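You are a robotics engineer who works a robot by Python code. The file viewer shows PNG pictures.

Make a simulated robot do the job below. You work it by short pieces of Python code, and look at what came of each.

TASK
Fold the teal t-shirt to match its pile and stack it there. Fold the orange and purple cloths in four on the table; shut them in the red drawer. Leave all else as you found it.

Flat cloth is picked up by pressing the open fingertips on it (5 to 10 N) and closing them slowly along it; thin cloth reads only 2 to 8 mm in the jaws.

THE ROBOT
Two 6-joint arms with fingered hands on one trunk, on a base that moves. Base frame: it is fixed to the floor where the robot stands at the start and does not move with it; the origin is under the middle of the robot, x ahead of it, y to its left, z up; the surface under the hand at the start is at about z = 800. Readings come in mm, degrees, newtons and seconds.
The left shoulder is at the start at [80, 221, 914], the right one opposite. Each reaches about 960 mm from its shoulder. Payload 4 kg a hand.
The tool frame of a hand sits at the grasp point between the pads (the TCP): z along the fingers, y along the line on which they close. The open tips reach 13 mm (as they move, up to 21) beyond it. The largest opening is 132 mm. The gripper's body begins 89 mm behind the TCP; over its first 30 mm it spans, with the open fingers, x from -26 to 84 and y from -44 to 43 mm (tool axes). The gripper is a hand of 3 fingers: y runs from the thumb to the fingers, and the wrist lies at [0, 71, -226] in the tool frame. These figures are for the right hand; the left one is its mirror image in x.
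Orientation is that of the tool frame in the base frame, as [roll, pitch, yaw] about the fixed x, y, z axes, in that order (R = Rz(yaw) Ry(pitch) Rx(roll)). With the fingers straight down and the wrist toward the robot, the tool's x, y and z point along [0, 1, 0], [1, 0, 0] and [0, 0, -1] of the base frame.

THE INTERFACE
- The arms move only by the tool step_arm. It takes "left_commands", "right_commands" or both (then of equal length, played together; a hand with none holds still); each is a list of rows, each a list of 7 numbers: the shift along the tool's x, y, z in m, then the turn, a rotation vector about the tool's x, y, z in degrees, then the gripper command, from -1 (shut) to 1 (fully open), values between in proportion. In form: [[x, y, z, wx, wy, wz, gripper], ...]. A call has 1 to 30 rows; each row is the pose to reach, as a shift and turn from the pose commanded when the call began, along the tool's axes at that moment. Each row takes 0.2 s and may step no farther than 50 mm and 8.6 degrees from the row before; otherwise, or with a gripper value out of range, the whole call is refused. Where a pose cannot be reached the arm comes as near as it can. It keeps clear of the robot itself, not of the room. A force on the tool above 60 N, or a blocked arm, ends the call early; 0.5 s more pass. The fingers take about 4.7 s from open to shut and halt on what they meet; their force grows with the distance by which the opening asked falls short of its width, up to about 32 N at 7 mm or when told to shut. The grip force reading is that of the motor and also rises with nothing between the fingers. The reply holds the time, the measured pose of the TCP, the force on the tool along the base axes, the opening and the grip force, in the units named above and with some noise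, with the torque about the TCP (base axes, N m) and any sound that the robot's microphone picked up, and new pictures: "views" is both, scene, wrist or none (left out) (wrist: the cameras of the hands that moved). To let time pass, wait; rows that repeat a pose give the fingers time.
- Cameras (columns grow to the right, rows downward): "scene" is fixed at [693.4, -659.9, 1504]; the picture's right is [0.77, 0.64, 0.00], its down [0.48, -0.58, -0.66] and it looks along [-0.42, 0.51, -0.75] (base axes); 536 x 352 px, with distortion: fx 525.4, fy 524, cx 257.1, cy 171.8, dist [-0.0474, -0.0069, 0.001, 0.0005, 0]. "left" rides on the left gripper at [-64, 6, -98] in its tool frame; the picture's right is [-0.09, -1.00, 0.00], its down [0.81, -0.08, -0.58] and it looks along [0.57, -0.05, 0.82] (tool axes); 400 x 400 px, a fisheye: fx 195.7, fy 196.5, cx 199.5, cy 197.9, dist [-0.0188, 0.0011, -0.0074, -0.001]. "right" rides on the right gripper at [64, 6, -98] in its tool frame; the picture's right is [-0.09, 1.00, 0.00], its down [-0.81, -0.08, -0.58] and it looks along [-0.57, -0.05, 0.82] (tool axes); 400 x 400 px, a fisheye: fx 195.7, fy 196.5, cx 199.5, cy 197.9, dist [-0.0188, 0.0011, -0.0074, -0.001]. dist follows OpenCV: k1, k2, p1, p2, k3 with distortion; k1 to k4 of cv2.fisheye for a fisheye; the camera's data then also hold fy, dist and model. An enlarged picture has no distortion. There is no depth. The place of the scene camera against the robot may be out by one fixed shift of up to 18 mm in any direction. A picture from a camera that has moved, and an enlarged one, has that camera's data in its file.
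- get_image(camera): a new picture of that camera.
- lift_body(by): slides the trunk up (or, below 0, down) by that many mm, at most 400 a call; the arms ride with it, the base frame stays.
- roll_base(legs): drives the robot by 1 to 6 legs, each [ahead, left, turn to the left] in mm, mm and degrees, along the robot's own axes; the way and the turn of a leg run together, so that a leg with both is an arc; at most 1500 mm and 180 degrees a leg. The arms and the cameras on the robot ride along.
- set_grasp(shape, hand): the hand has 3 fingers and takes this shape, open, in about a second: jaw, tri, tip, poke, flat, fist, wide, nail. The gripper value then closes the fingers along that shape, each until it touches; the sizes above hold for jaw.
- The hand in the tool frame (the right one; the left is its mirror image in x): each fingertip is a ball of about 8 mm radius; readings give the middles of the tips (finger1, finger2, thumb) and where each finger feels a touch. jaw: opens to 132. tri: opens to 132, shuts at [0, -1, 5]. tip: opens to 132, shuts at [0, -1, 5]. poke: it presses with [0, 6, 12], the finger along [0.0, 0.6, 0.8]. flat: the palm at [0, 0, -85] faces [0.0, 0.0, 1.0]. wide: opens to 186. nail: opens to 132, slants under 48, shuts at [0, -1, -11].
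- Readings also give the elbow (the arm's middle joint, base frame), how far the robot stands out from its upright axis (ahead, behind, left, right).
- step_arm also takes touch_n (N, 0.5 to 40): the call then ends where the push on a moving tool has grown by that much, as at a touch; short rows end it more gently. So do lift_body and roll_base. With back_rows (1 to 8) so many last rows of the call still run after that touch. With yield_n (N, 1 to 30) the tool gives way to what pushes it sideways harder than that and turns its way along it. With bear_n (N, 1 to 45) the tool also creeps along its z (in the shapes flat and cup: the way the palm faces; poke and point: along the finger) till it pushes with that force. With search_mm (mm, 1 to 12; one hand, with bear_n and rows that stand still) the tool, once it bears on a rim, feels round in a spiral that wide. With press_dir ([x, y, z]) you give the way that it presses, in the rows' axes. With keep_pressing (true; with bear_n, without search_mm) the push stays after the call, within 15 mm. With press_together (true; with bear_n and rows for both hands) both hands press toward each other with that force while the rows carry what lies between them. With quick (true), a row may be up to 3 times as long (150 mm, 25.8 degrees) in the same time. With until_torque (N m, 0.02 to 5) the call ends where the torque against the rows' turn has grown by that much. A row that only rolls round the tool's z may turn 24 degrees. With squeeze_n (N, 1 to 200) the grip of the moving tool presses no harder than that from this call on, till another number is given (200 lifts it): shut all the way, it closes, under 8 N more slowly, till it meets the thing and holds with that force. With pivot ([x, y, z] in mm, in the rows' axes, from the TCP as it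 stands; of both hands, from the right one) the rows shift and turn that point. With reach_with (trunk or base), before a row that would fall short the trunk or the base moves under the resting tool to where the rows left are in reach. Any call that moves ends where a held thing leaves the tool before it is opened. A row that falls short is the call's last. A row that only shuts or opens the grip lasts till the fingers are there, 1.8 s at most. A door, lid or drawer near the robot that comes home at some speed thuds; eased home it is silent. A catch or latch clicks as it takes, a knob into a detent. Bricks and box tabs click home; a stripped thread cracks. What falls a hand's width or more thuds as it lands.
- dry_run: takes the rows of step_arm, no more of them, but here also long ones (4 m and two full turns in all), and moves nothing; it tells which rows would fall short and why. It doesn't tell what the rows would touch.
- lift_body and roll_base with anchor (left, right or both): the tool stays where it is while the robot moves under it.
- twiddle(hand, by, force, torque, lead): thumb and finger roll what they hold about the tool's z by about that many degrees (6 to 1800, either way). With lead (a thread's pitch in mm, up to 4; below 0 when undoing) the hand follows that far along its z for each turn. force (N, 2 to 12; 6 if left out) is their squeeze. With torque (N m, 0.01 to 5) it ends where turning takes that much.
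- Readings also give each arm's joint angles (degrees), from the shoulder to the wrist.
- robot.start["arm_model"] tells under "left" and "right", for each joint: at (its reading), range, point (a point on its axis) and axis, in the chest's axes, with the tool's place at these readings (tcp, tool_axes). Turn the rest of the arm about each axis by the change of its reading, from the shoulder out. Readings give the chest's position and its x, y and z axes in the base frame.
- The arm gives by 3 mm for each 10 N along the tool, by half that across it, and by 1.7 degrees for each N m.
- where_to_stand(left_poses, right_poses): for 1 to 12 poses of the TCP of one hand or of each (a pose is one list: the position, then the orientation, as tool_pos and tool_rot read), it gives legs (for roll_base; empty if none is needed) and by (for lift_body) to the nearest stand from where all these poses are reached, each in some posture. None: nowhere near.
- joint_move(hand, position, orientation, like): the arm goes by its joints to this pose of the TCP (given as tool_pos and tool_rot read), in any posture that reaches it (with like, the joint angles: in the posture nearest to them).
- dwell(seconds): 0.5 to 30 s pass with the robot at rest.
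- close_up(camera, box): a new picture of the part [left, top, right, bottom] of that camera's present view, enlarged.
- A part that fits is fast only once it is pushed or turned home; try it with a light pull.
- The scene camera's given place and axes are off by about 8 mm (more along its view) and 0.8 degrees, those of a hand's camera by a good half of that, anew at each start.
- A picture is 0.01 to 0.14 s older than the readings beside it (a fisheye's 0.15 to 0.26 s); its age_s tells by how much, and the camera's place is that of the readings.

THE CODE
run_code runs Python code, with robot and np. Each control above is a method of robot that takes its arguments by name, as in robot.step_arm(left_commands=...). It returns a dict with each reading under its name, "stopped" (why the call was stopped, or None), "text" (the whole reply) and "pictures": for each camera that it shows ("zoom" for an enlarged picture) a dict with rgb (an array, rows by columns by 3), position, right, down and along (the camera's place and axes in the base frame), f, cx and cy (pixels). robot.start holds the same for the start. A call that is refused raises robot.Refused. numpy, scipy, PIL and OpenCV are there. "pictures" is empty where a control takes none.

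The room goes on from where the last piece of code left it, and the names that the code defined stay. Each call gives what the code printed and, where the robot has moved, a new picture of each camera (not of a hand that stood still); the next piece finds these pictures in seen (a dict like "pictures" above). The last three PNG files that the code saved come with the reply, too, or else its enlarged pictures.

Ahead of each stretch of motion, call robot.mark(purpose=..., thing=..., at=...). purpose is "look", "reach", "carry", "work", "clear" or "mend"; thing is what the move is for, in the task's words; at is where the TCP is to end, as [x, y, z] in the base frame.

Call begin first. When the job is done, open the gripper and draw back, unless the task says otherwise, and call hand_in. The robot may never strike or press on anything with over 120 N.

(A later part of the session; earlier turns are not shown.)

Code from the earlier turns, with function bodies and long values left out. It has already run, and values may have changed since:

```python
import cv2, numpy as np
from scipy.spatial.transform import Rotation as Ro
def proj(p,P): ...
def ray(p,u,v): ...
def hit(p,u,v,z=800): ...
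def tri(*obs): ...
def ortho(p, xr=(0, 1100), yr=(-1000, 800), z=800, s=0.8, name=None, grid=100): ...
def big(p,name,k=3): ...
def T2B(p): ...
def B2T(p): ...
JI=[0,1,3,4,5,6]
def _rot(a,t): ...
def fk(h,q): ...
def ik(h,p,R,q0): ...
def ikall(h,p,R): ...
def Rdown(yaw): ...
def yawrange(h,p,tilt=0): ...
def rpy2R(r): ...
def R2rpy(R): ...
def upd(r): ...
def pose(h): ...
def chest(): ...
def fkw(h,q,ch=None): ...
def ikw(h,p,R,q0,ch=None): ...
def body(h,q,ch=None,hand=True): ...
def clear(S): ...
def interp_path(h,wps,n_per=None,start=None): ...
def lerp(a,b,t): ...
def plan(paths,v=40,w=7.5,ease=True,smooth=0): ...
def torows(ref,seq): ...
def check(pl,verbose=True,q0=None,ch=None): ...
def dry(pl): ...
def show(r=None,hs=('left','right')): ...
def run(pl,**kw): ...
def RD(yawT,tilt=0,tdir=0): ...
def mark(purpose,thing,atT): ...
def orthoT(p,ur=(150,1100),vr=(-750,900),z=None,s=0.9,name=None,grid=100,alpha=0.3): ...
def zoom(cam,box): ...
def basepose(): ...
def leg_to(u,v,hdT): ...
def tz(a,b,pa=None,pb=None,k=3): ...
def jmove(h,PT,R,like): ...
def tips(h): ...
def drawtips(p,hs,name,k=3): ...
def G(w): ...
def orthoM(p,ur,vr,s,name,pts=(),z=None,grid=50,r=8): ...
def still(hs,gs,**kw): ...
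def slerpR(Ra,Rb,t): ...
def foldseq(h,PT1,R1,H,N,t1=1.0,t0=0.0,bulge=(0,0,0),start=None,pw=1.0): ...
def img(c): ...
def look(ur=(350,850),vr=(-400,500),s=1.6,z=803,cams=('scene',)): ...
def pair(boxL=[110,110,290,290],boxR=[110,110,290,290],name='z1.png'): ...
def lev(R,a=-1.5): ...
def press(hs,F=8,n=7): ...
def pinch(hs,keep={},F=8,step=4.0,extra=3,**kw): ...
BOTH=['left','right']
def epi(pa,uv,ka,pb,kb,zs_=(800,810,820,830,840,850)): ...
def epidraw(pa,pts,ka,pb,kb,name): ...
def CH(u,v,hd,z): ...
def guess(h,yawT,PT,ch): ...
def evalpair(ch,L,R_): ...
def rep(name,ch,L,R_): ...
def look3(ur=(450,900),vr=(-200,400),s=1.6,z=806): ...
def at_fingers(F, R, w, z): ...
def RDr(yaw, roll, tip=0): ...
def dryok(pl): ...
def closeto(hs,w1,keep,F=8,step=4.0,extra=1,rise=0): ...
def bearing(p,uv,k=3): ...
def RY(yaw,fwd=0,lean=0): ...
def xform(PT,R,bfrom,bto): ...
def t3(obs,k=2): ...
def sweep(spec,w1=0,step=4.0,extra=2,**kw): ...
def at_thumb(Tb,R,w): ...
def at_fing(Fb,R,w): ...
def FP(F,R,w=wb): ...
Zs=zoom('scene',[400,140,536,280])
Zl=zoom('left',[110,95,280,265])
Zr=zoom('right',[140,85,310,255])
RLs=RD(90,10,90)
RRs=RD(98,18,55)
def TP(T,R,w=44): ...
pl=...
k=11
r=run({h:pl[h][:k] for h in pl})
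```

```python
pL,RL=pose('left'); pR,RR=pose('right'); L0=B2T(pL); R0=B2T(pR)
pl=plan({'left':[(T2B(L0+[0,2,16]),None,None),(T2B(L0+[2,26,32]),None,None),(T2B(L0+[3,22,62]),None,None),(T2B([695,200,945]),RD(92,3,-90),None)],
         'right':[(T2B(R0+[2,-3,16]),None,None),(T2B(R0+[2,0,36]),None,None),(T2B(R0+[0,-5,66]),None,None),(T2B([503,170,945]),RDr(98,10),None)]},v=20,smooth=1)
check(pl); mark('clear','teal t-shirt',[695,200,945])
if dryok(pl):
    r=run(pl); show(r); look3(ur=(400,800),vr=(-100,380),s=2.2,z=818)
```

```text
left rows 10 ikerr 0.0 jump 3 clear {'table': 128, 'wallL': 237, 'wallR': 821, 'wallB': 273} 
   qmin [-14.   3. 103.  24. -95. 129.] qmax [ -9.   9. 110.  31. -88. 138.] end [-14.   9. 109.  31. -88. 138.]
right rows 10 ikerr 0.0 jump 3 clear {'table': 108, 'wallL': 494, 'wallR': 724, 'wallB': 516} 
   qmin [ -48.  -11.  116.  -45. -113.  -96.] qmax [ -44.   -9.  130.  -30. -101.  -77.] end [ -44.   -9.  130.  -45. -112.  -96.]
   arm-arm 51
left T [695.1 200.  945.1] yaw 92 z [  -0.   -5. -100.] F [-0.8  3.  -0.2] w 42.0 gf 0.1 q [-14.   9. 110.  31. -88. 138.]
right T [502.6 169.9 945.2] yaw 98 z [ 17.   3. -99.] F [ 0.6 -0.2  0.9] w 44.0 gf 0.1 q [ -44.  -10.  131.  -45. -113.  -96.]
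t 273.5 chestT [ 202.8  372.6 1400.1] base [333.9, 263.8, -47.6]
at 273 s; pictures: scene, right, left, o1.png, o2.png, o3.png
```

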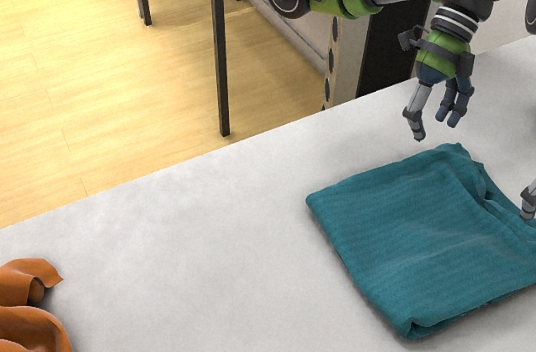

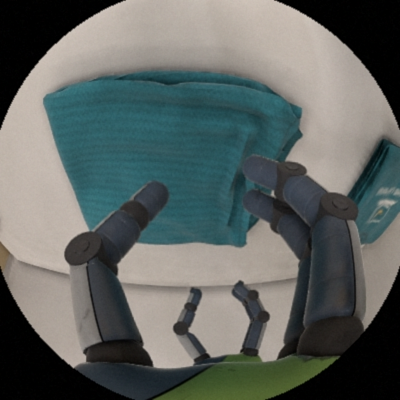

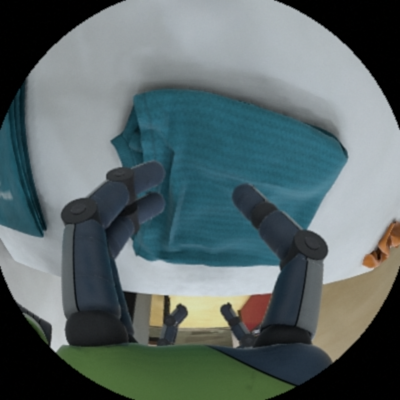

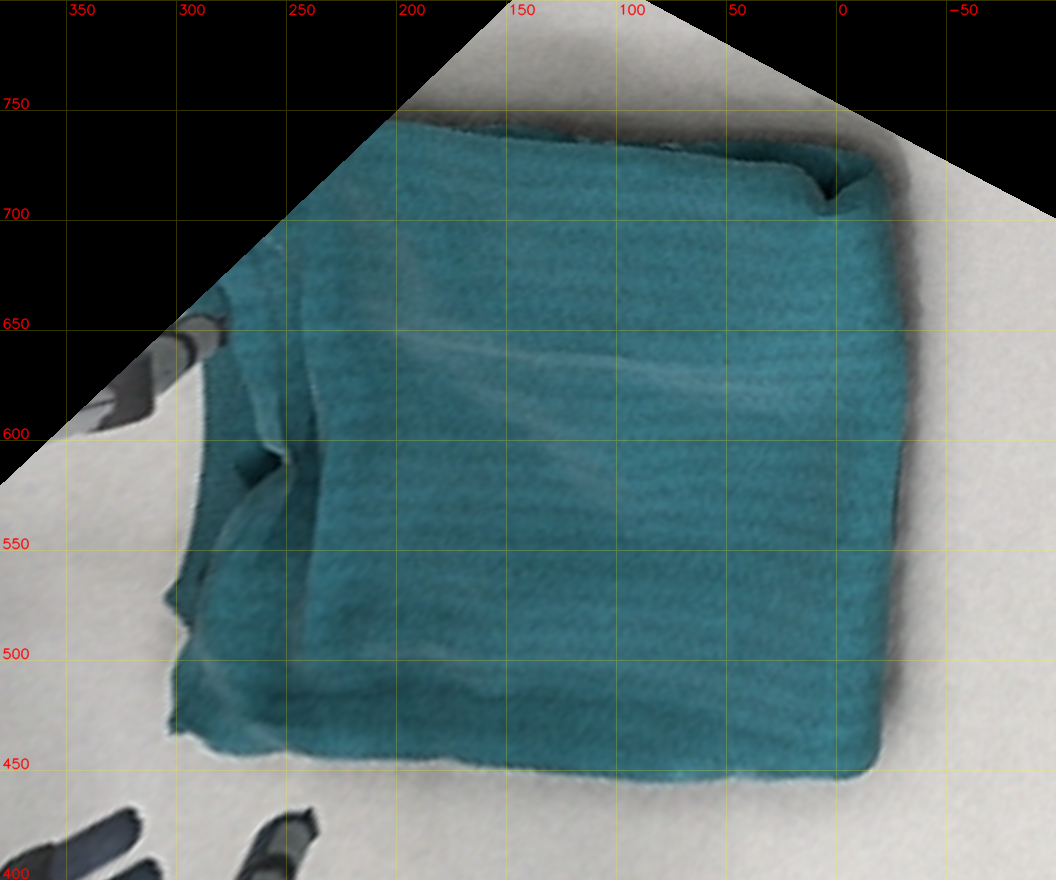

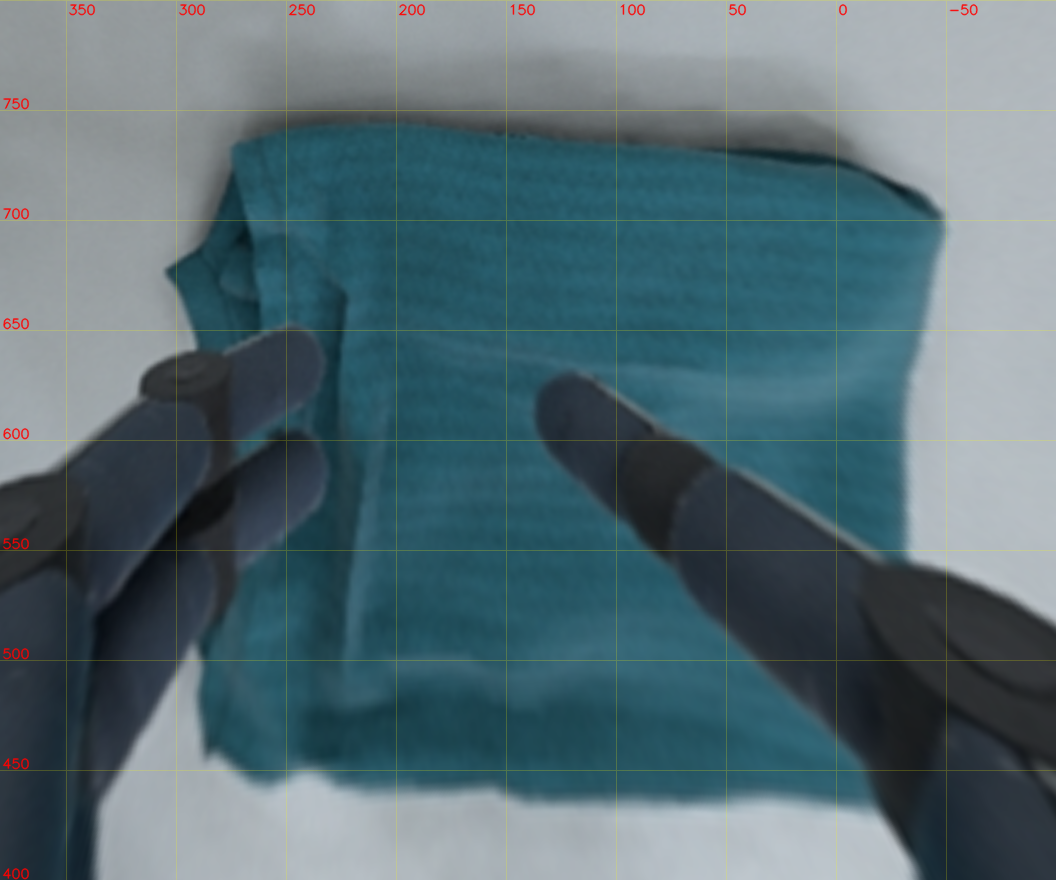

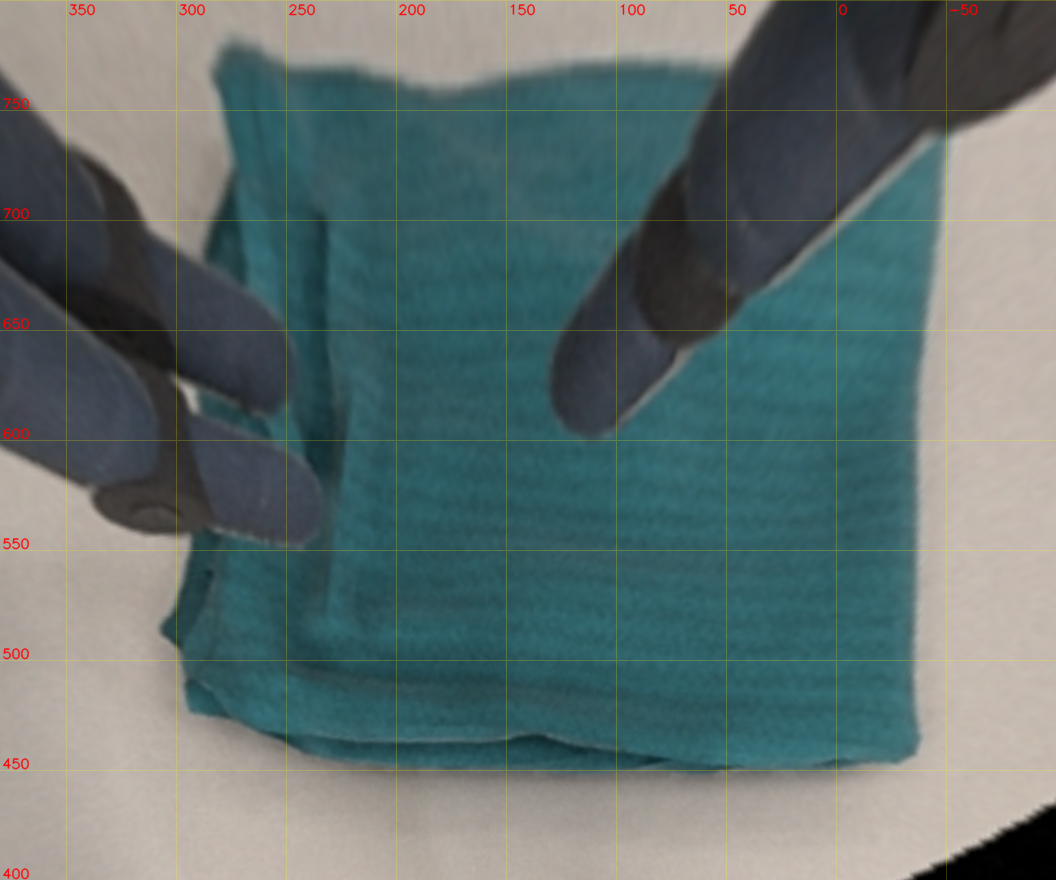

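```python
def RA(fwd,yaw=0,lean=0):
    """natural roll: fingers on the far/top side; tool z tilted fwd deg toward heading yaw"""
    R=RD(yaw,fwd,yaw)
    if lean:
        ax=T2B([np.cos(np.radians(yaw)),np.sin(np.radians(yaw)),0]); R=Ro.from_rotvec(ax*np.radians(lean)).as_matrix()@R
    return R
def rep2(name,ch,PL,RL_,PR,RR_,gl=None,gr=None):
    o={}
    for h,P,R,g0 in (('left',PL,RL_,gl),('right',PR,RR_,gr)):
        o[h]=ikw(h,T2B(P),R,g0 if g0 is not None else [0,10,0,80,0,-80,0],ch)
    A=body('left',o['left'][0],ch);B=body('right',o['right'][0],ch)
    d=(np.linalg.norm(A[:,None,:3]-B[None,:,:3],axis=2)-A[:,None,3]-B[None,:,3]).min()
    cl=clear(np.vstack([body(h,o[h][0],ch,hand=False) for h in o]))
    print(name,'err',round(o['left'][1]),round(o['right'][1]),'aa',int(d),'tab',cl['table'],'wL',cl['wallL'],'wR',cl['wallR'],'wB',cl['wallB'],'qL',o['left'][0][JI].round(),'qR',o['right'][0][JI].round()); return o
for b in [(-20,300,0,1400),(-20,300,0,1500),(-80,300,0,1400)]:
    ch=CH(*b); print(b)
    for t in (35,45): rep2(f' start{t}',ch,(680,195,822),RA(t,-45),(510,195,822),RA(t,-30))
    for t in (20,35): rep2(f' end{t}',ch,(292,385,822),RA(t,10),(292,215,822),RA(t,30))
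    for t in (55,70,85): rep2(f' scoop{t}',ch,(245,405,808),RA(t),(245,195,808),RA(t))
    rep2(' hang',ch,(480,405,1170),RA(75),(480,195,1170),RA(75))
for b in [(120,490,0,1400),(120,490,0,1550),(180,490,0,1580),(230,490,0,1580)]:
    ch=CH(*b); print(b)
    rep2(' pre',ch,(500,731,1150),RA(65),(500,521,1150),RA(65))
    rep2(' mid',ch,(680,731,1020),RA(35),(680,521,1020),RA(35))
    for t in (0,15,25): rep2(f' end{t}',ch,(775,731,865),RA(t),(775,521,865),RA(t))
    rep2(f' brush',ch,(865,731,868),RA(25),(865,521,868),RA(25))
```

```text
(-20, 300, 0, 1400)
 start35 err 4 0 aa -8 tab 74 wL 279 wR 700 wB 371 qL [-26.  55.  12.  -2. -71. -18.] qR [ -21.    6.   93.    4. -102.   52.]
 start45 err 0 0 aa -14 tab 60 wL 273 wR 698 wB 392 qL [-25.  40.  37.   2. -73. -21.] qR [-26.   2.  95.  -4. -94.  55.]
 end20 err 0 14 aa 24 tab 81 wL 190 wR 625 wB 714 qL [ -32.  -18.  119.   15. -115.   46.] qR [ -30.  -21.  120.    0. -115.    0.]
 end35 err 0 0 aa 22 tab 78 wL 149 wR 603 wB 764 qL [ -42.  -25.  122.    4. -100.   53.] qR [ -30.  -28.  124.    0. -101.    0.]
 scoop55 err 0 0 aa 25 tab 94 wL 37 wR 480 wB 867 qL [-70. -39. 120. -14. -76.  73.] qR [-70. -39. 120. -14. -76.  73.]
 scoop70 err 0 0 aa 26 tab 94 wL 30 wR 473 wB 882 qL [-91. -38. 112. -31. -77.  99.] qR [-91. -38. 112. -31. -76.  99.]
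 scoop85 err 0 0 aa 26 tab 93 wL 60 wR 504 wB 885 qL [-106.  -34.  101.  -43.  -84.  117.] qR [-106.  -34.  101.  -43.  -84.  117.]
 hang err 5 6 aa 19 tab 213 wL 252 wR 695 wB 646 qL [ -28.    0.  147.  -18. -115.   16.] qR [ -28.    0.  147.  -18. -115.   16.]
(-20, 300, 0, 1500)
 start35 err 50 0 aa -10 tab 74 wL 276 wR 700 wB 422 qL [-26.  47.  12.  -3. -57. -16.] qR [-21.   7.  74.   4. -85.  51.]
 start45 err 36 0 aa -3 tab 60 wL 275 wR 700 wB 422 qL [-25.  45.  12.   1. -49. -19.] qR [-26.   4.  75.  -4. -77.  56.]
 end20 err 0 0 aa 17 tab 89 wL 193 wR 637 wB 712 qL [-32. -17. 101.  13. -99.  42.] qR [ -30.  -18.  101.    0. -104.    0.]
 end35 err 0 0 aa 22 tab 78 wL 158 wR 610 wB 764 qL [-42. -23. 103.   4. -84.  52.] qR [-30. -26. 106.   0. -85.   0.]
 scoop55 err 0 0 aa 25 tab 94 wL 68 wR 511 wB 867 qL [-70. -33. 100. -16. -62.  77.] qR [-70. -33. 100. -16. -62.  77.]
 scoop70 err 0 0 aa 26 tab 94 wL 73 wR 517 wB 882 qL [-91. -31.  90. -34. -64. 107.] qR [-91. -31.  90. -34. -64. 107.]
 scoop85 err 0 0 aa 25 tab 93 wL 116 wR 559 wB 889 qL [-106.  -24.   75.  -45.  -73.  128.] qR [-106.  -25.   75.  -45.  -73.  129.]
 hang err 0 0 aa 25 tab 334 wL 210 wR 653 wB 650 qL [-28. -13. 139. -15. -94.  22.] qR [-27. -13. 139. -15. -94.  22.]
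(-80, 300, 0, 1400)
 start35 err 42 0 aa -22 tab 74 wL 277 wR 703 wB 419 qL [-24.  55.  12.  -2. -65. -19.] qR [ -19.   14.   82.    4. -100.   49.]
 start45 err 25 0 aa -13 tab 60 wL 275 wR 702 wB 416 qL [-23.  54.  12.   1. -58. -22.] qR [-22.  11.  84.  -4. -92.  52.]
 end20 err 8 19 aa 24 tab 78 wL 216 wR 655 wB 721 qL [ -26.  -11.  112.   13. -115.   41.] qR [ -24.  -14.  113.   -2. -115.   -6.]
 end35 err 0 0 aa 22 tab 78 wL 191 wR 640 wB 764 qL [ -34.  -17.  116.    4. -103.   44.] qR [ -23.  -20.  118.   -0. -103.   -7.]
 scoop55 err 0 0 aa 25 tab 94 wL 96 wR 540 wB 867 qL [-49. -34. 118. -12. -74.  51.] qR [-48. -35. 118. -11. -74.  51.]
 scoop70 err 0 0 aa 25 tab 94 wL 62 wR 505 wB 882 qL [-63. -36. 111. -30. -64.  74.] qR [-63. -36. 111. -30. -64.  74.]
 scoop85 err 0 0 aa 26 tab 93 wL 58 wR 501 wB 889 qL [-77. -34. 101. -49. -64.  98.] qR [-77. -34. 101. -49. -64.  98.]
 hang err 0 0 aa 26 tab 230 wL 257 wR 700 wB 650 qL [ -22.    7.  139.  -14. -113.   13.] qR [ -22.    7.  139.  -13. -113.   13.]
(120, 490, 0, 1400)
 pre err 108 41 aa 117 tab 164 wL -65 wR 870 wB 570 qL [  37.  -15.  147.   35. -115.  -28.] qR [ -64.   -5.  145.  -29. -115.   43.]
 mid err 59 49 aa 29 tab 159 wL 27 wR 899 wB 413 qL [   3.    3.  122.   -0. -115.   -3.] qR [ -32.   15.  108.    2. -115.   34.]
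 end0 err 0 26 aa 38 tab 139 wL 25 wR 909 wB 148 qL [   2.   55.   20.   -1. -115.   -2.] qR [ -21.   60.   12.   14. -104.   21.]
 end15 err 17 0 aa 27 tab 122 wL 25 wR 908 wB 207 qL [   2.   35.   57.   -1. -115.   -2.] qR [ -23.   48.   36.   10. -107.   24.]
 end25 err 0 0 aa 26 tab 128 wL 25 wR 906 wB 251 qL [   2.   27.   72.   -1. -114.   -2.] qR [ -25.   37.   54.    7. -105.   26.]
 brush err 0 18 aa 34 tab 131 wL 25 wR 909 wB 161 qL [   2.   47.   38.   -1. -100.   -2.] qR [-22.  60.  12.   6. -83.  20.]
(120, 490, 0, 1550)
 pre err 4 0 aa 26 tab 315 wL 25 wR 835 wB 621 qL [  9. -39. 147.   4. -83.  -9.] qR [ -63.  -11.  130.  -23. -106.   54.]
 mid err 0 0 aa 26 tab 272 wL 25 wR 899 wB 386 qL [   3.    5.  102.   -0. -112.   -3.] qR [ -32.   16.   88.    3. -108.   32.]
 end0 err 50 77 aa 52 tab 158 wL 27 wR 907 wB 219 qL [  2.  47.  12.  -1. -89.  -1.] qR [-22.  49.  12.  14. -83.  17.]
 end15 err 14 44 aa 46 tab 140 wL 26 wR 908 wB 228 qL [  2.  46.  12.  -1. -81.  -2.] qR [-23.  47.  12.  10. -75.  19.]
 end25 err 0 24 aa 38 tab 128 wL 25 wR 909 wB 251 qL [  2.  34.  33.  -1. -83.  -2.] qR [-25.  46.  12.   7. -68.  21.]
 brush err 45 76 aa 56 tab 145 wL 27 wR 906 wB 221 qL [  2.  47.  12.  -1. -67.  -1.] qR [-21.  48.  12.   7. -63.  17.]
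(180, 490, 0, 1580)
 pre err 0 0 aa 26 tab 342 wL 25 wR 799 wB 623 qL [ 16. -52. 147.   7. -71. -17.] qR [ -75.  -16.  129.  -25. -105.   67.]
 mid err 0 0 aa 26 tab 272 wL 25 wR 894 wB 386 qL [   3.   -4.  108.   -0. -108.   -3.] qR [ -36.    8.   94.    3. -106.   36.]
 end0 err 31 59 aa 48 tab 153 wL 27 wR 907 wB 190 qL [  2.  43.  12.  -1. -89.  -2.] qR [-23.  45.  12.  15. -83.  18.]
 end15 err 0 26 aa 39 tab 135 wL 25 wR 909 wB 210 qL [  2.  34.  29.  -1. -88.  -2.] qR [-26.  44.  12.  11. -74.  21.]
 end25 err 0 6 aa 28 tab 128 wL 25 wR 910 wB 251 qL [  2.  22.  49.  -1. -86.  -2.] qR [-27.  43.  12.   8. -67.  24.]
 brush err 22 55 aa 50 tab 139 wL 27 wR 907 wB 190 qL [  2.  44.  12.  -1. -67.  -2.] qR [-23.  45.  12.   7. -62.  19.]
(230, 490, 0, 1580)
 pre err 5 0 aa 8 tab 343 wL 25 wR 788 wB 623 qL [ 53. -62. 147.  22. -71. -58.] qR [ -86.  -18.  131.  -26. -109.   77.]
 mid err 0 0 aa 26 tab 272 wL 25 wR 891 wB 386 qL [   4.  -12.  115.   -0. -108.   -4.] qR [ -40.    2.  101.    4. -107.   41.]
 end0 err 5 34 aa 42 tab 142 wL 26 wR 909 wB 155 qL [  2.  42.  12.  -1. -93.  -2.] qR [-25.  44.  12.  16. -86.  20.]
 end15 err 0 1 aa 26 tab 135 wL 25 wR 910 wB 210 qL [  2.  20.  52.  -1. -97.  -2.] qR [-28.  42.  12.  12. -77.  23.]
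 end25 err 0 0 aa 25 tab 128 wL 25 wR 904 wB 251 qL [  3.  12.  64.  -1. -91.  -3.] qR [-30.  26.  42.   8. -81.  28.]
 brush err 0 26 aa 40 tab 131 wL 25 wR 909 wB 161 qL [  2.  33.  31.  -1. -79.  -2.] qR [-25.  44.  12.   7. -65.  21.]
at 273 s; pictures: none, as the robot has not moved
```

```python
def trailer(C0,Cf,t,ang=90):
    C0=np.array(C0,float);Cf=np.array(Cf,float); d=Cf-C0; O=(C0+Cf)/2+0.5/np.tan(np.radians(ang/2))*np.array([-d[1],d[0]])
    a=np.radians(ang*t); Z=np.array([[np.cos(a),-np.sin(a)],[np.sin(a),np.cos(a)]]); return lambda P: O+Z@(np.array(P,float)-O)
for b in [(60,330,-10,1400),(20,330,-10,1400),(20,330,0,1350),(-20,330,-15,1330),(40,280,-10,1400)]:
    ch=CH(*b); print(b); gl=[-14,9,0,109,31,-88,138]; gr=[-44,-9,0,130,-45,-112,-96]
    for t in (0,0.33,0.66,1):
        f=trailer((594,195),(292,265),t); PL=[*f((680,195)),822]; PR=[*f((508,195)),822]
        o=rep2(f'  t{t} {np.round(PL[:2])} {np.round(PR[:2])}',ch,PL,RD(55+70*t,8*(1-t),-30),PR,RD(95+85*t,5,30),gl,gr); gl=o['left'][0]; gr=o['right'][0]
```

```text
(60, 330, -10, 1400)
  t0 [680. 195.] [508. 195.] err 0 0 aa -12 tab 93 wL 259 wR 720 wB 301 qL [-17.  35.  50.  40. -85.  76.] qR [ -32.    5.   94.  -39. -104.  -80.]
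  t0.33 [587. 315.] [437. 229.] err 0 0 aa 57 tab 93 wL 243 wR 691 wB 390 qL [ -9.   8.  90.  41. -88.  97.] qR [-42.  -7. 107. -40. -94. -94.]
  t0.66 [447. 372.] [359. 224.] err 0 0 aa 81 tab 93 wL 193 wR 626 wB 528 qL [ -9. -18. 117.  35. -76. 118.] qR [ -49.  -23.  120.  -38.  -78. -108.]
  t1 [292. 351.] [292. 179.] err 14 0 aa 86 tab 95 wL 65 wR 578 wB 680 qL [-41. -38. 128.   8. -51. 172.] qR [ -44.  -40.  129.  -27.  -52. -136.]
(20, 330, -10, 1400)
  t0 [680. 195.] [508. 195.] err 0 0 aa -9 tab 93 wL 262 wR 722 wB 301 qL [-15.  46.  29.  41. -79.  68.] qR [ -30.   11.   87.  -38. -102.  -80.]
  t0.33 [587. 315.] [437. 229.] err 0 0 aa 52 tab 93 wL 244 wR 708 wB 390 qL [ -7.  14.  82.  41. -87.  95.] qR [-39.  -2. 102. -40. -91. -96.]
  t0.66 [447. 372.] [359. 224.] err 0 0 aa 81 tab 93 wL 207 wR 653 wB 528 qL [ -7. -12. 112.  36. -78. 117.] qR [ -44.  -18.  116.  -36.  -76. -114.]
  t1 [292. 351.] [292. 179.] err 0 0 aa 77 tab 95 wL 92 wR 617 wB 691 qL [-37. -33. 126.   6. -54. 170.] qR [ -36.  -35.  126.  -20.  -51. -146.]
(20, 330, 0, 1350)
  t0 [680. 195.] [508. 195.] err 4 0 aa -5 tab 93 wL 249 wR 730 wB 306 qL [-25.  59.  12.  42. -75.  65.] qR [ -21.    6.  102.  -40. -110.  -86.]
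  t0.33 [587. 315.] [437. 229.] err 84 0 aa 87 tab 56 wL 240 wR 703 wB 291 qL [-17.  61.   2.  45. -80.  78.] qR [ -31.   -7.  115.  -40.  -99. -100.]
  t0.66 [447. 372.] [359. 224.] err 180 0 aa 128 tab -22 wL 236 wR 639 wB 323 qL [-14.  54.   2.  45. -84.  99.] qR [ -37.  -23.  128.  -37.  -83. -115.]
  t1 [292. 351.] [292. 179.] err 258 0 aa 55 tab -50 wL 259 wR 597 wB 461 qL [-38.  50.   2.  18. -71. 156.] qR [ -29.  -42.  137.  -22.  -57. -144.]
(-20, 330, -15, 1330)
  t0 [680. 195.] [508. 195.] err 0 0 aa -23 tab 93 wL 271 wR 722 wB 301 qL [ -9.  45.  43.  40. -90.  75.] qR [ -33.   21.   84.  -40. -107.  -87.]
  t0.33 [587. 315.] [437. 229.] err 0 0 aa 52 tab 93 wL 256 wR 719 wB 390 qL [ -0.  18.  89.  42. -96. 100.] qR [ -40.    8.  102.  -39.  -97. -105.]
  t0.66 [447. 372.] [359. 224.] err 0 0 aa 81 tab 93 wL 227 wR 687 wB 528 qL [  1.  -8. 119.  36. -90. 121.] qR [ -43.   -8.  119.  -33.  -83. -126.]
  t1 [292. 351.] [292. 179.] err 0 0 aa 77 tab 95 wL 129 wR 654 wB 691 qL [-25. -31. 137.  11. -68. 164.] qR [ -34.  -24.  132.  -13.  -65. -159.]
(40, 280, -10, 1400)
  t0 [680. 195.] [508. 195.] err 0 0 aa -28 tab 93 wL 305 wR 674 wB 301 qL [-12.  34.  51.  40. -89.  72.] qR [ -37.   11.   86.  -38. -106.  -75.]
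  t0.33 [587. 315.] [437. 229.] err 0 0 aa 36 tab 93 wL 289 wR 668 wB 390 qL [ -2.   9.  89.  42. -92.  92.] qR [-47.  -0. 100. -41. -96. -90.]
  t0.66 [447. 372.] [359. 224.] err 0 0 aa 81 tab 93 wL 259 wR 603 wB 528 qL [  2. -17. 116.  39. -83. 109.] qR [ -55.  -15.  114.  -40.  -83. -105.]
  t1 [292. 351.] [292. 179.] err 0 0 aa 77 tab 95 wL 134 wR 529 wB 691 qL [-28. -41. 130.  14. -51. 158.] qR [ -54.  -33.  125.  -32.  -60. -127.]
at 273 s; pictures: none, as the robot has not moved
```

```python
import itertools
for b in [(30,360,-10,1400),(40,390,-10,1400),(50,400,-15,1400)]:
    ch=CH(*b); print(b); gl=[-14,9,0,109,31,-88,138]; gr=[-44,-9,0,130,-45,-112,-96]
    rep2('  hover',ch,(695,200,945),pose('left')[1],(503,170,945),pose('right')[1],gl,gr)
    ang=90+b[2]; C1=(b[0]+402*np.cos(np.radians(b[2])),b[1]+402*np.sin(np.radians(b[2])))
    for t in (0,0.33,0.66,1):
        f=trailer((594,192),C1,t,ang); PL=[*f((692,192)),822]; PR=[*f((496,192)),822]
        o=rep2(f'  t{t} {np.round(PL[:2])} {np.round(PR[:2])}',ch,PL,RD(78+(ang-10)*t,8*(1-t),-20),PR,RD(100+ang*t,9*(1-t),70),gl,gr); gl=o['left'][0]; gr=o['right'][0]
```

```text
(30, 360, -10, 1400)
  hover err 0 0 aa 36 tab 191 wL 232 wR 747 wB 273 qL [-17.  41.  60.  37. -79. 119.] qR [ -25.    7.  112.  -44. -109.  -98.]
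  t0 [692. 192.] [496. 192.] err 0 0 aa 20 tab 93 wL 234 wR 743 wB 290 qL [-19.  42.  37.  42. -65.  90.] qR [-24.   5.  95. -33. -97. -90.]
  t0.33 [644. 294.] [469. 206.] err 0 0 aa 74 tab 93 wL 219 wR 733 wB 335 qL [-13.  19.  74.  35. -68. 116.] qR [ -28.   -2.  103.  -33.  -84. -108.]
  t0.66 [556. 363.] [438. 207.] err 0 0 aa 100 tab 95 wL 205 wR 718 wB 430 qL [-11.   1.  98.  24. -64. 141.] qR [ -28.  -10.  110.  -27.  -71. -131.]
  t1 [443. 387.] [409. 194.] err 12 0 aa 104 tab 96 wL 157 wR 710 wB 554 qL [-18. -16. 115.   7. -59. 172.] qR [ -23.  -16.  115.  -10.  -61. -165.]
(40, 390, -10, 1400)
  hover err 0 0 aa 44 tab 190 wL 205 wR 769 wB 273 qL [-20.  42.  58.  37. -77. 121.] qR [ -21.    5.  115.  -43. -107. -101.]
  t0 [692. 192.] [496. 192.] err 0 0 aa 29 tab 93 wL 207 wR 765 wB 290 qL [-22.  45.  32.  42. -61.  91.] qR [-20.   3.  98. -32. -95. -93.]
  t0.33 [652. 302.] [477. 214.] err 0 0 aa 78 tab 93 wL 191 wR 760 wB 327 qL [-15.  21.  72.  34. -66. 118.] qR [ -24.   -3.  104.  -32.  -82. -111.]
  t0.66 [568. 382.] [449. 226.] err 0 0 aa 100 tab 95 wL 178 wR 748 wB 419 qL [-12.   2.  97.  23. -64. 142.] qR [ -26.  -10.  110.  -26.  -70. -133.]
  t1 [453. 417.] [419. 224.] err 12 0 aa 104 tab 96 wL 127 wR 740 wB 544 qL [-18. -16. 115.   7. -59. 172.] qR [ -23.  -16.  115.  -10.  -61. -165.]
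(50, 400, -15, 1400)
  hover err 0 0 aa 50 tab 192 wL 204 wR 776 wB 273 qL [-16.  37.  66.  36. -79. 124.] qR [ -25.    6.  114.  -42. -106. -102.]
  t0 [692. 192.] [496. 192.] err 0 0 aa 31 tab 93 wL 206 wR 773 wB 290 qL [-18.  37.  46.  40. -65.  97.] qR [-24.   4.  96. -32. -95. -94.]
  t0.33 [649. 289.] [471. 207.] err 0 0 aa 80 tab 93 wL 191 wR 767 wB 330 qL [-13.  17.  77.  33. -67. 120.] qR [ -27.   -3.  104.  -32.  -82. -112.]
  t0.66 [569. 360.] [442. 211.] err 0 0 aa 100 tab 95 wL 176 wR 757 wB 415 qL [-11.  -0. 100.  22. -64. 143.] qR [ -28.  -10.  110.  -25.  -70. -133.]
  t1 [464. 391.] [413. 201.] err 12 0 aa 104 tab 96 wL 123 wR 753 wB 528 qL [-18. -16. 115.   7. -59. 172.] qR [ -23.  -16.  115.  -10.  -61. -165.]
at 273 s; pictures: none, as the robot has not moved
```

```python
mark('reach','teal t-shirt',[692,192,826])
r=upd(robot.roll_base(legs=[leg_to(35,365,-12)],anchor='both')); show(r)
RL0=RD(78,7,-20); RR0=RD(100,8,70)
pl=plan({'left':[(T2B([692,192,870]),RL0,G(20)),(T2B([692,192,829]),RL0,G(20))],'right':[(T2B([496,192,865]),RR0,G(20)),(T2B([496,192,826]),RR0,G(20))]},v=24)
check(pl)
if dryok(pl):
    r=run(pl); r=press(BOTH,5,5); show(r); pair([60,60,340,340],[60,60,340,340])
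```

```text
left T [694.1 198.7 944.5] yaw 92 z [  -1.   -5. -100.] F [-2.1  3.1 -1.2] w 42.0 gf 0.0 q [-16.  38.  64.  37. -81. 121.]
right T [502.6 169.5 944.3] yaw 98 z [ 17.   3. -99.] F [ 0.4 -0.   1. ] w 44.0 gf 0.0 q [ -27.    7.  112.  -44. -109.  -98.]
t 277.6 chestT [  35.2  365.1 1400.1] base [174.9, 322.7, -35.1]
left rows 7 ikerr 0.0 jump 6 clear {'table': 103, 'wallL': 231, 'wallR': 812, 'wallB': 274} 
   qmin [-17.  38.  43.  37. -80.  94.] qmax [-16.  39.  62.  40. -68. 118.] end [-17.  39.  43.  40. -68.  94.]
right rows 7 ikerr 0.0 jump 3 clear {'table': 98, 'wallL': 523, 'wallR': 748, 'wallB': 519} 
   qmin [ -26.    6.   95.  -42. -108.  -98.] qmax [-26.   7. 111. -34. -98. -91.] end [-26.   6.  95. -34. -98. -91.]
   arm-arm 16
left T [692.7 191.8 823.9] yaw 78 z [ 12.  -4. -99.] F [-3.1  2.9  2.6] w 19.8 gf 0.0 q [-17.  40.  42.  40. -67.  93.]
right T [495.6 191.9 824.7] yaw 100 z [  5.  13. -99.] F [-0.4 -0.4  3.2] w 19.6 gf 0.0 q [-26.   6.  95. -34. -98. -90.]
t 281.1 chestT [  33.7  365.6 1400.2] base [174.9, 322.7, -35.1]
at 281 s; pictures: scene, right, left, z1.png
```

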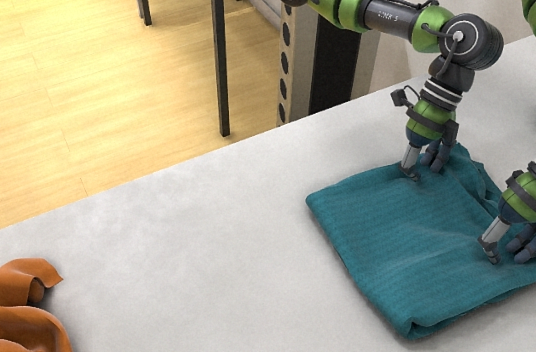

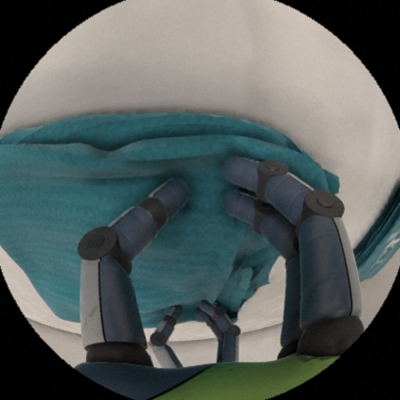

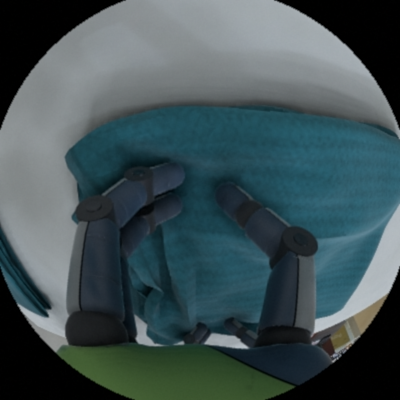

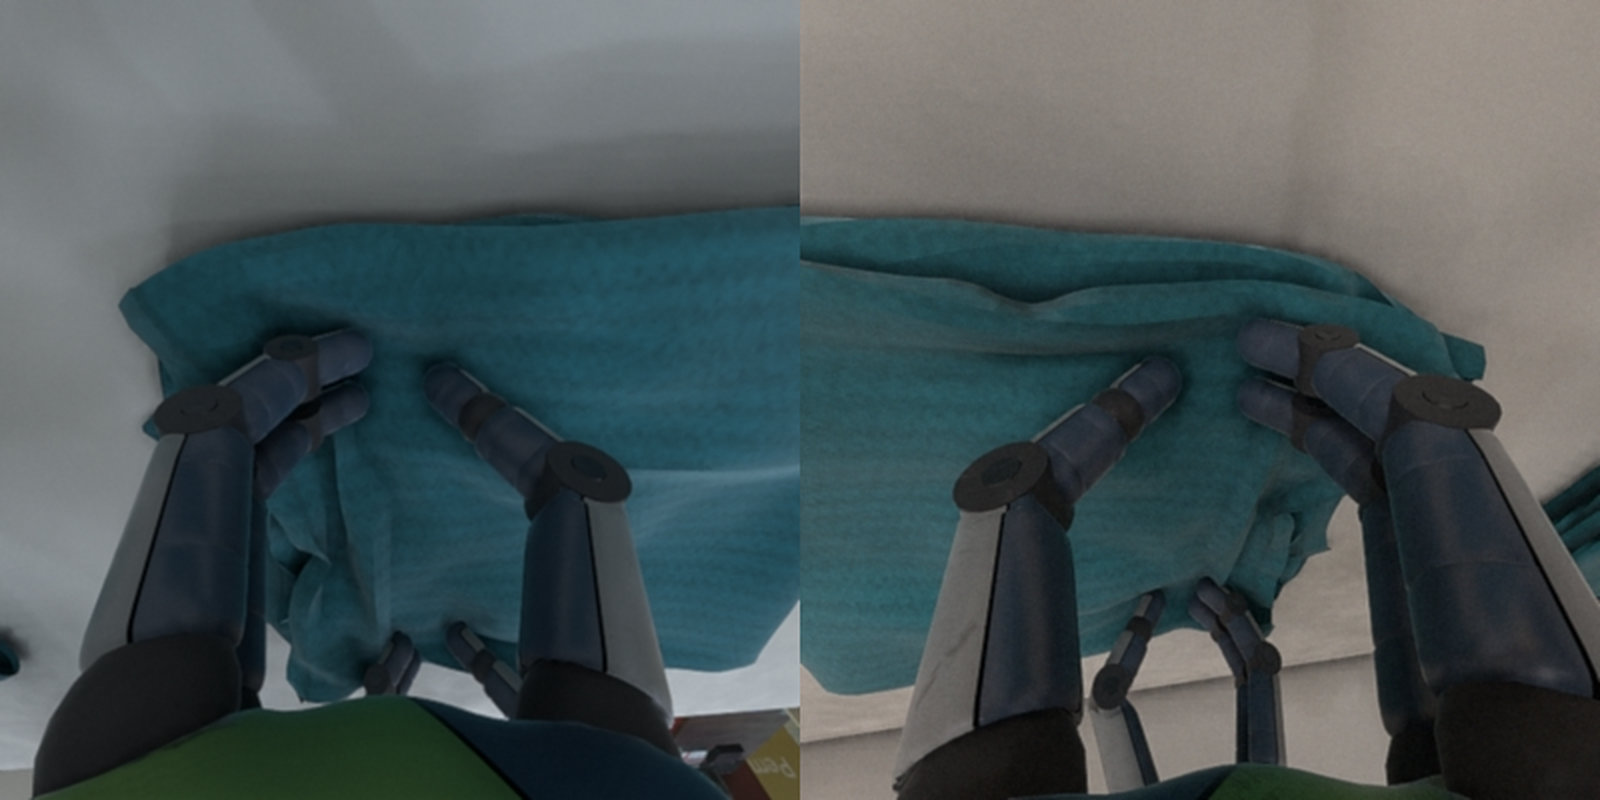

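```python
def Rz(a): return Ro.from_rotvec([0,0,np.radians(a)]).as_matrix()
pL,RL=pose('left'); pR,RR=pose('right'); L0=B2T(pL); R0=B2T(pR)
bb,hd=basepose(); ang=90+hd; C1=bb+402*np.array([np.cos(np.radians(hd)),np.sin(np.radians(hd))]); print(ang,C1)
N=20; pl={'left':[],'right':[]}
for k in range(1,N+1):
    t=k/N; f=trailer((594,192),C1,t,ang)
    pl['left'].append((T2B([*f(L0[:2]),L0[2]]),Rz((ang-14)*t)@RL,G(20))); pl['right'].append((T2B([*f(R0[:2]),R0[2]]),Rz(ang*t)@RR,G(20)))
check(pl); mark('carry','teal t-shirt',B2T(pl['left'][-1][0]))
if dryok(pl):
    pl_rest={h:pl[h][8:] for h in pl}
    r=run({h:pl[h][:8] for h in pl},bear_n=4.5); show(r); look(ur=(250,820),vr=(-100,480),s=1.7,z=815)
```

```text
77.9 [428.  281.1]
left rows 20 ikerr 10.0 jump 6 clear {'table': 97, 'wallL': 147, 'wallR': 827, 'wallB': 292} 
   qmin [-22. -17.  48.  -1. -68.  97.] qmax [-12.  36. 116.  39. -58. 172.] end [-22. -17. 116.  -1. -58. 172.]
right rows 20 ikerr 0.0 jump 5 clear {'table': 96, 'wallL': 523, 'wallR': 725, 'wallB': 523} 
   qmin [ -27.  -12.   96.  -33.  -95. -170.] qmax [-19.   5. 113.  -2. -68. -94.] end [ -19.  -12.  113.   -2.  -68. -170.]
   arm-arm 26
left hand would fall short: row 20 (row 20: joint 6 at its end (1 is at the shoulder); short by 10.0 mm and 2.0 degrees; no clear posture reaches the last pose from here; it does with the base 100.0 mm ahead and 0.0 to the left; it does with the tool turned by [-14.0, 4.0, -1.0] degrees about the base axes; with reach_with the robot looks for a place from which the rows are in reach)
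left fingertips at the last pose, as now bent (base frame): [[563.0, 194.0, 819.0], [542.0, 183.0, 816.0], [570.0, 156.0, 819.0]]
right fingertips at the last pose, as now bent (base frame): [[426.0, 9.0, 820.0], [437.0, 30.0, 822.0], [464.0, 4.0, 818.0]]
at 281 s; pictures: scene
```

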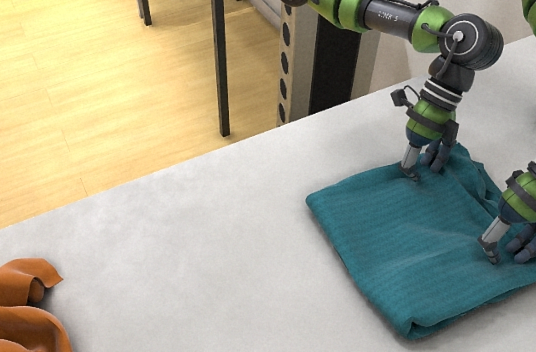

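```python
pl={'left':[],'right':[]}
for k in range(1,N+1):
    t=k/N; f=trailer((594,192),C1,t,ang)
    pl['left'].append((T2B([*f(L0[:2]),L0[2]]),Rz((ang-22)*t)@RL,G(20))); pl['right'].append((T2B([*f(R0[:2]),R0[2]]),Rz((ang-6)*t)@RR,G(20)))
check(pl)
if dryok(pl):
    pl_rest={h:pl[h][8:] for h in pl}
    r=run({h:pl[h][:8] for h in pl},bear_n=4.5); show(r); look(ur=(250,820),vr=(-100,480),s=1.7,z=815)
```

```text
left rows 20 ikerr 0.0 jump 6 clear {'table': 97, 'wallL': 146, 'wallR': 827, 'wallB': 292} 
   qmin [-23. -17.  48.   3. -69.  97.] qmax [-11.  36. 116.  39. -58. 165.] end [-23. -17. 116.   3. -58. 165.]
right rows 20 ikerr 0.0 jump 5 clear {'table': 96, 'wallL': 523, 'wallR': 725, 'wallB': 523} 
   qmin [ -27.  -12.   96.  -33.  -96. -162.] qmax [-20.   5. 113.  -6. -68. -93.] end [ -20.  -12.  113.   -6.  -68. -162.]
   arm-arm 26
left T [631.  304.1 821.9] yaw 100 z [ 13.  -0. -99.] F [-0.1 -0.5 10.3] w 19.8 gf 0.2 q [-12.  14.  82.  32. -68. 117.]
right T [460.6 204.6 823.9] yaw 129 z [ -1.  13. -99.] F [ 1.1 -0.4  4. ] w 18.9 gf 0.0 q [ -27.   -2.  103.  -29.  -84. -114.]
t 283.5 chestT [  32.5  365.8 1400.2] base [175.0, 322.7, -35.1]
at 284 s; pictures: scene, right, left, o1.png
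```

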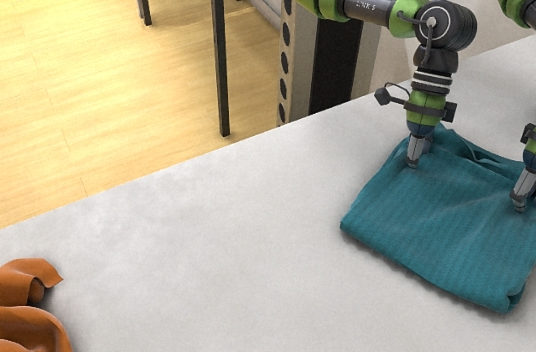

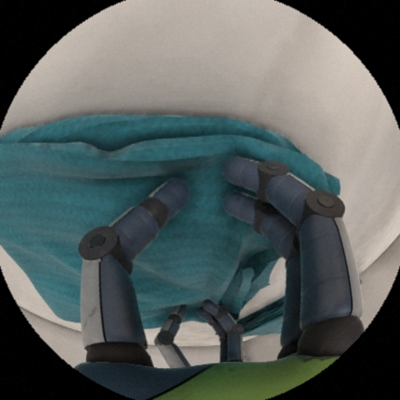

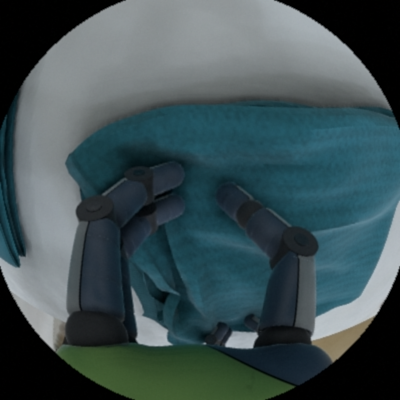

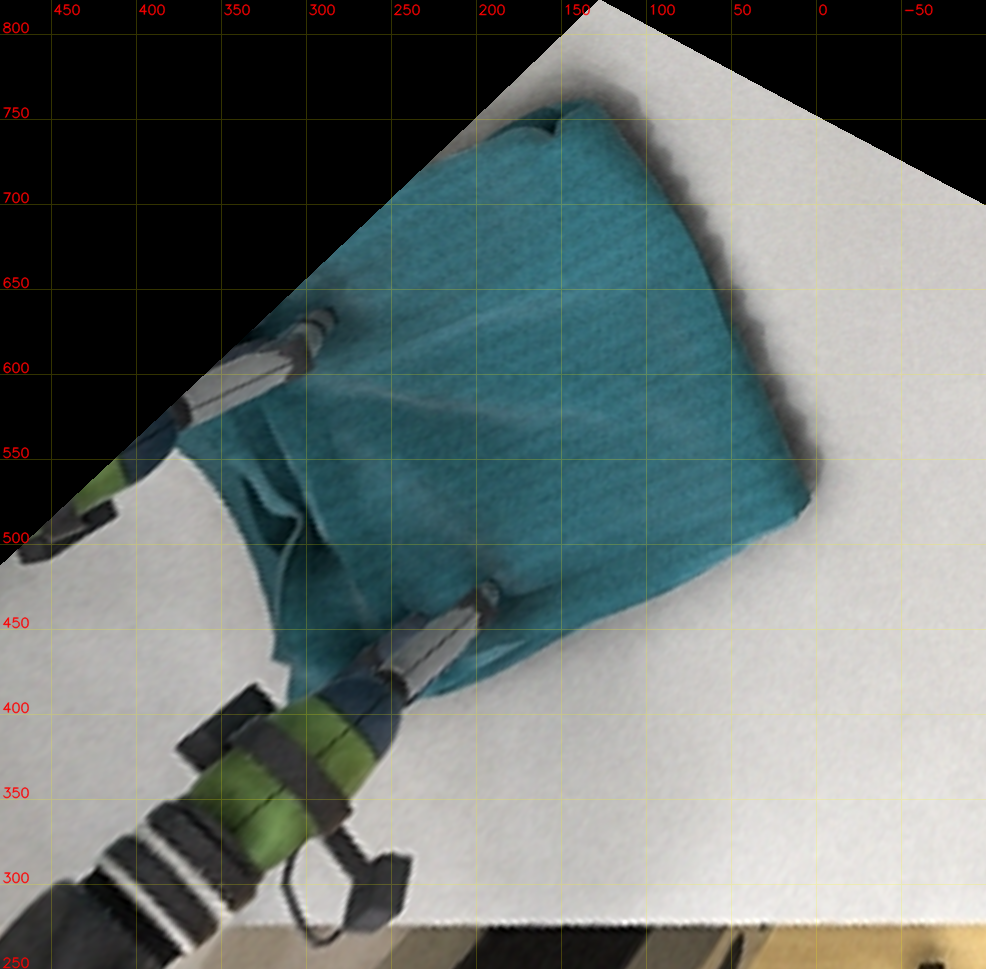

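```python
r=run(pl_rest,bear_n=4.5); show(r); look3(ur=(230,760),vr=(50,520),s=1.8,z=815)
```

```text
left T [448.6 378.7 822.1] yaw 134 z [  9.   7. -99.] F [ 0.8  1.1 10.9] w 20.2 gf 0.0 q [-22. -17. 116.   3. -58. 165.]
right T [407.  185.6 823.2] yaw 172 z [-10.  10. -99.] F [0.5 1.4 3.7] w 20.5 gf 0.0 q [ -20.  -12.  114.   -5.  -68. -162.]
t 286.8 chestT [  32.   366.4 1400.2] base [175.0, 322.7, -35.1]
at 290 s; pictures: scene, right, left, o1.png, o2.png, o3.png
```

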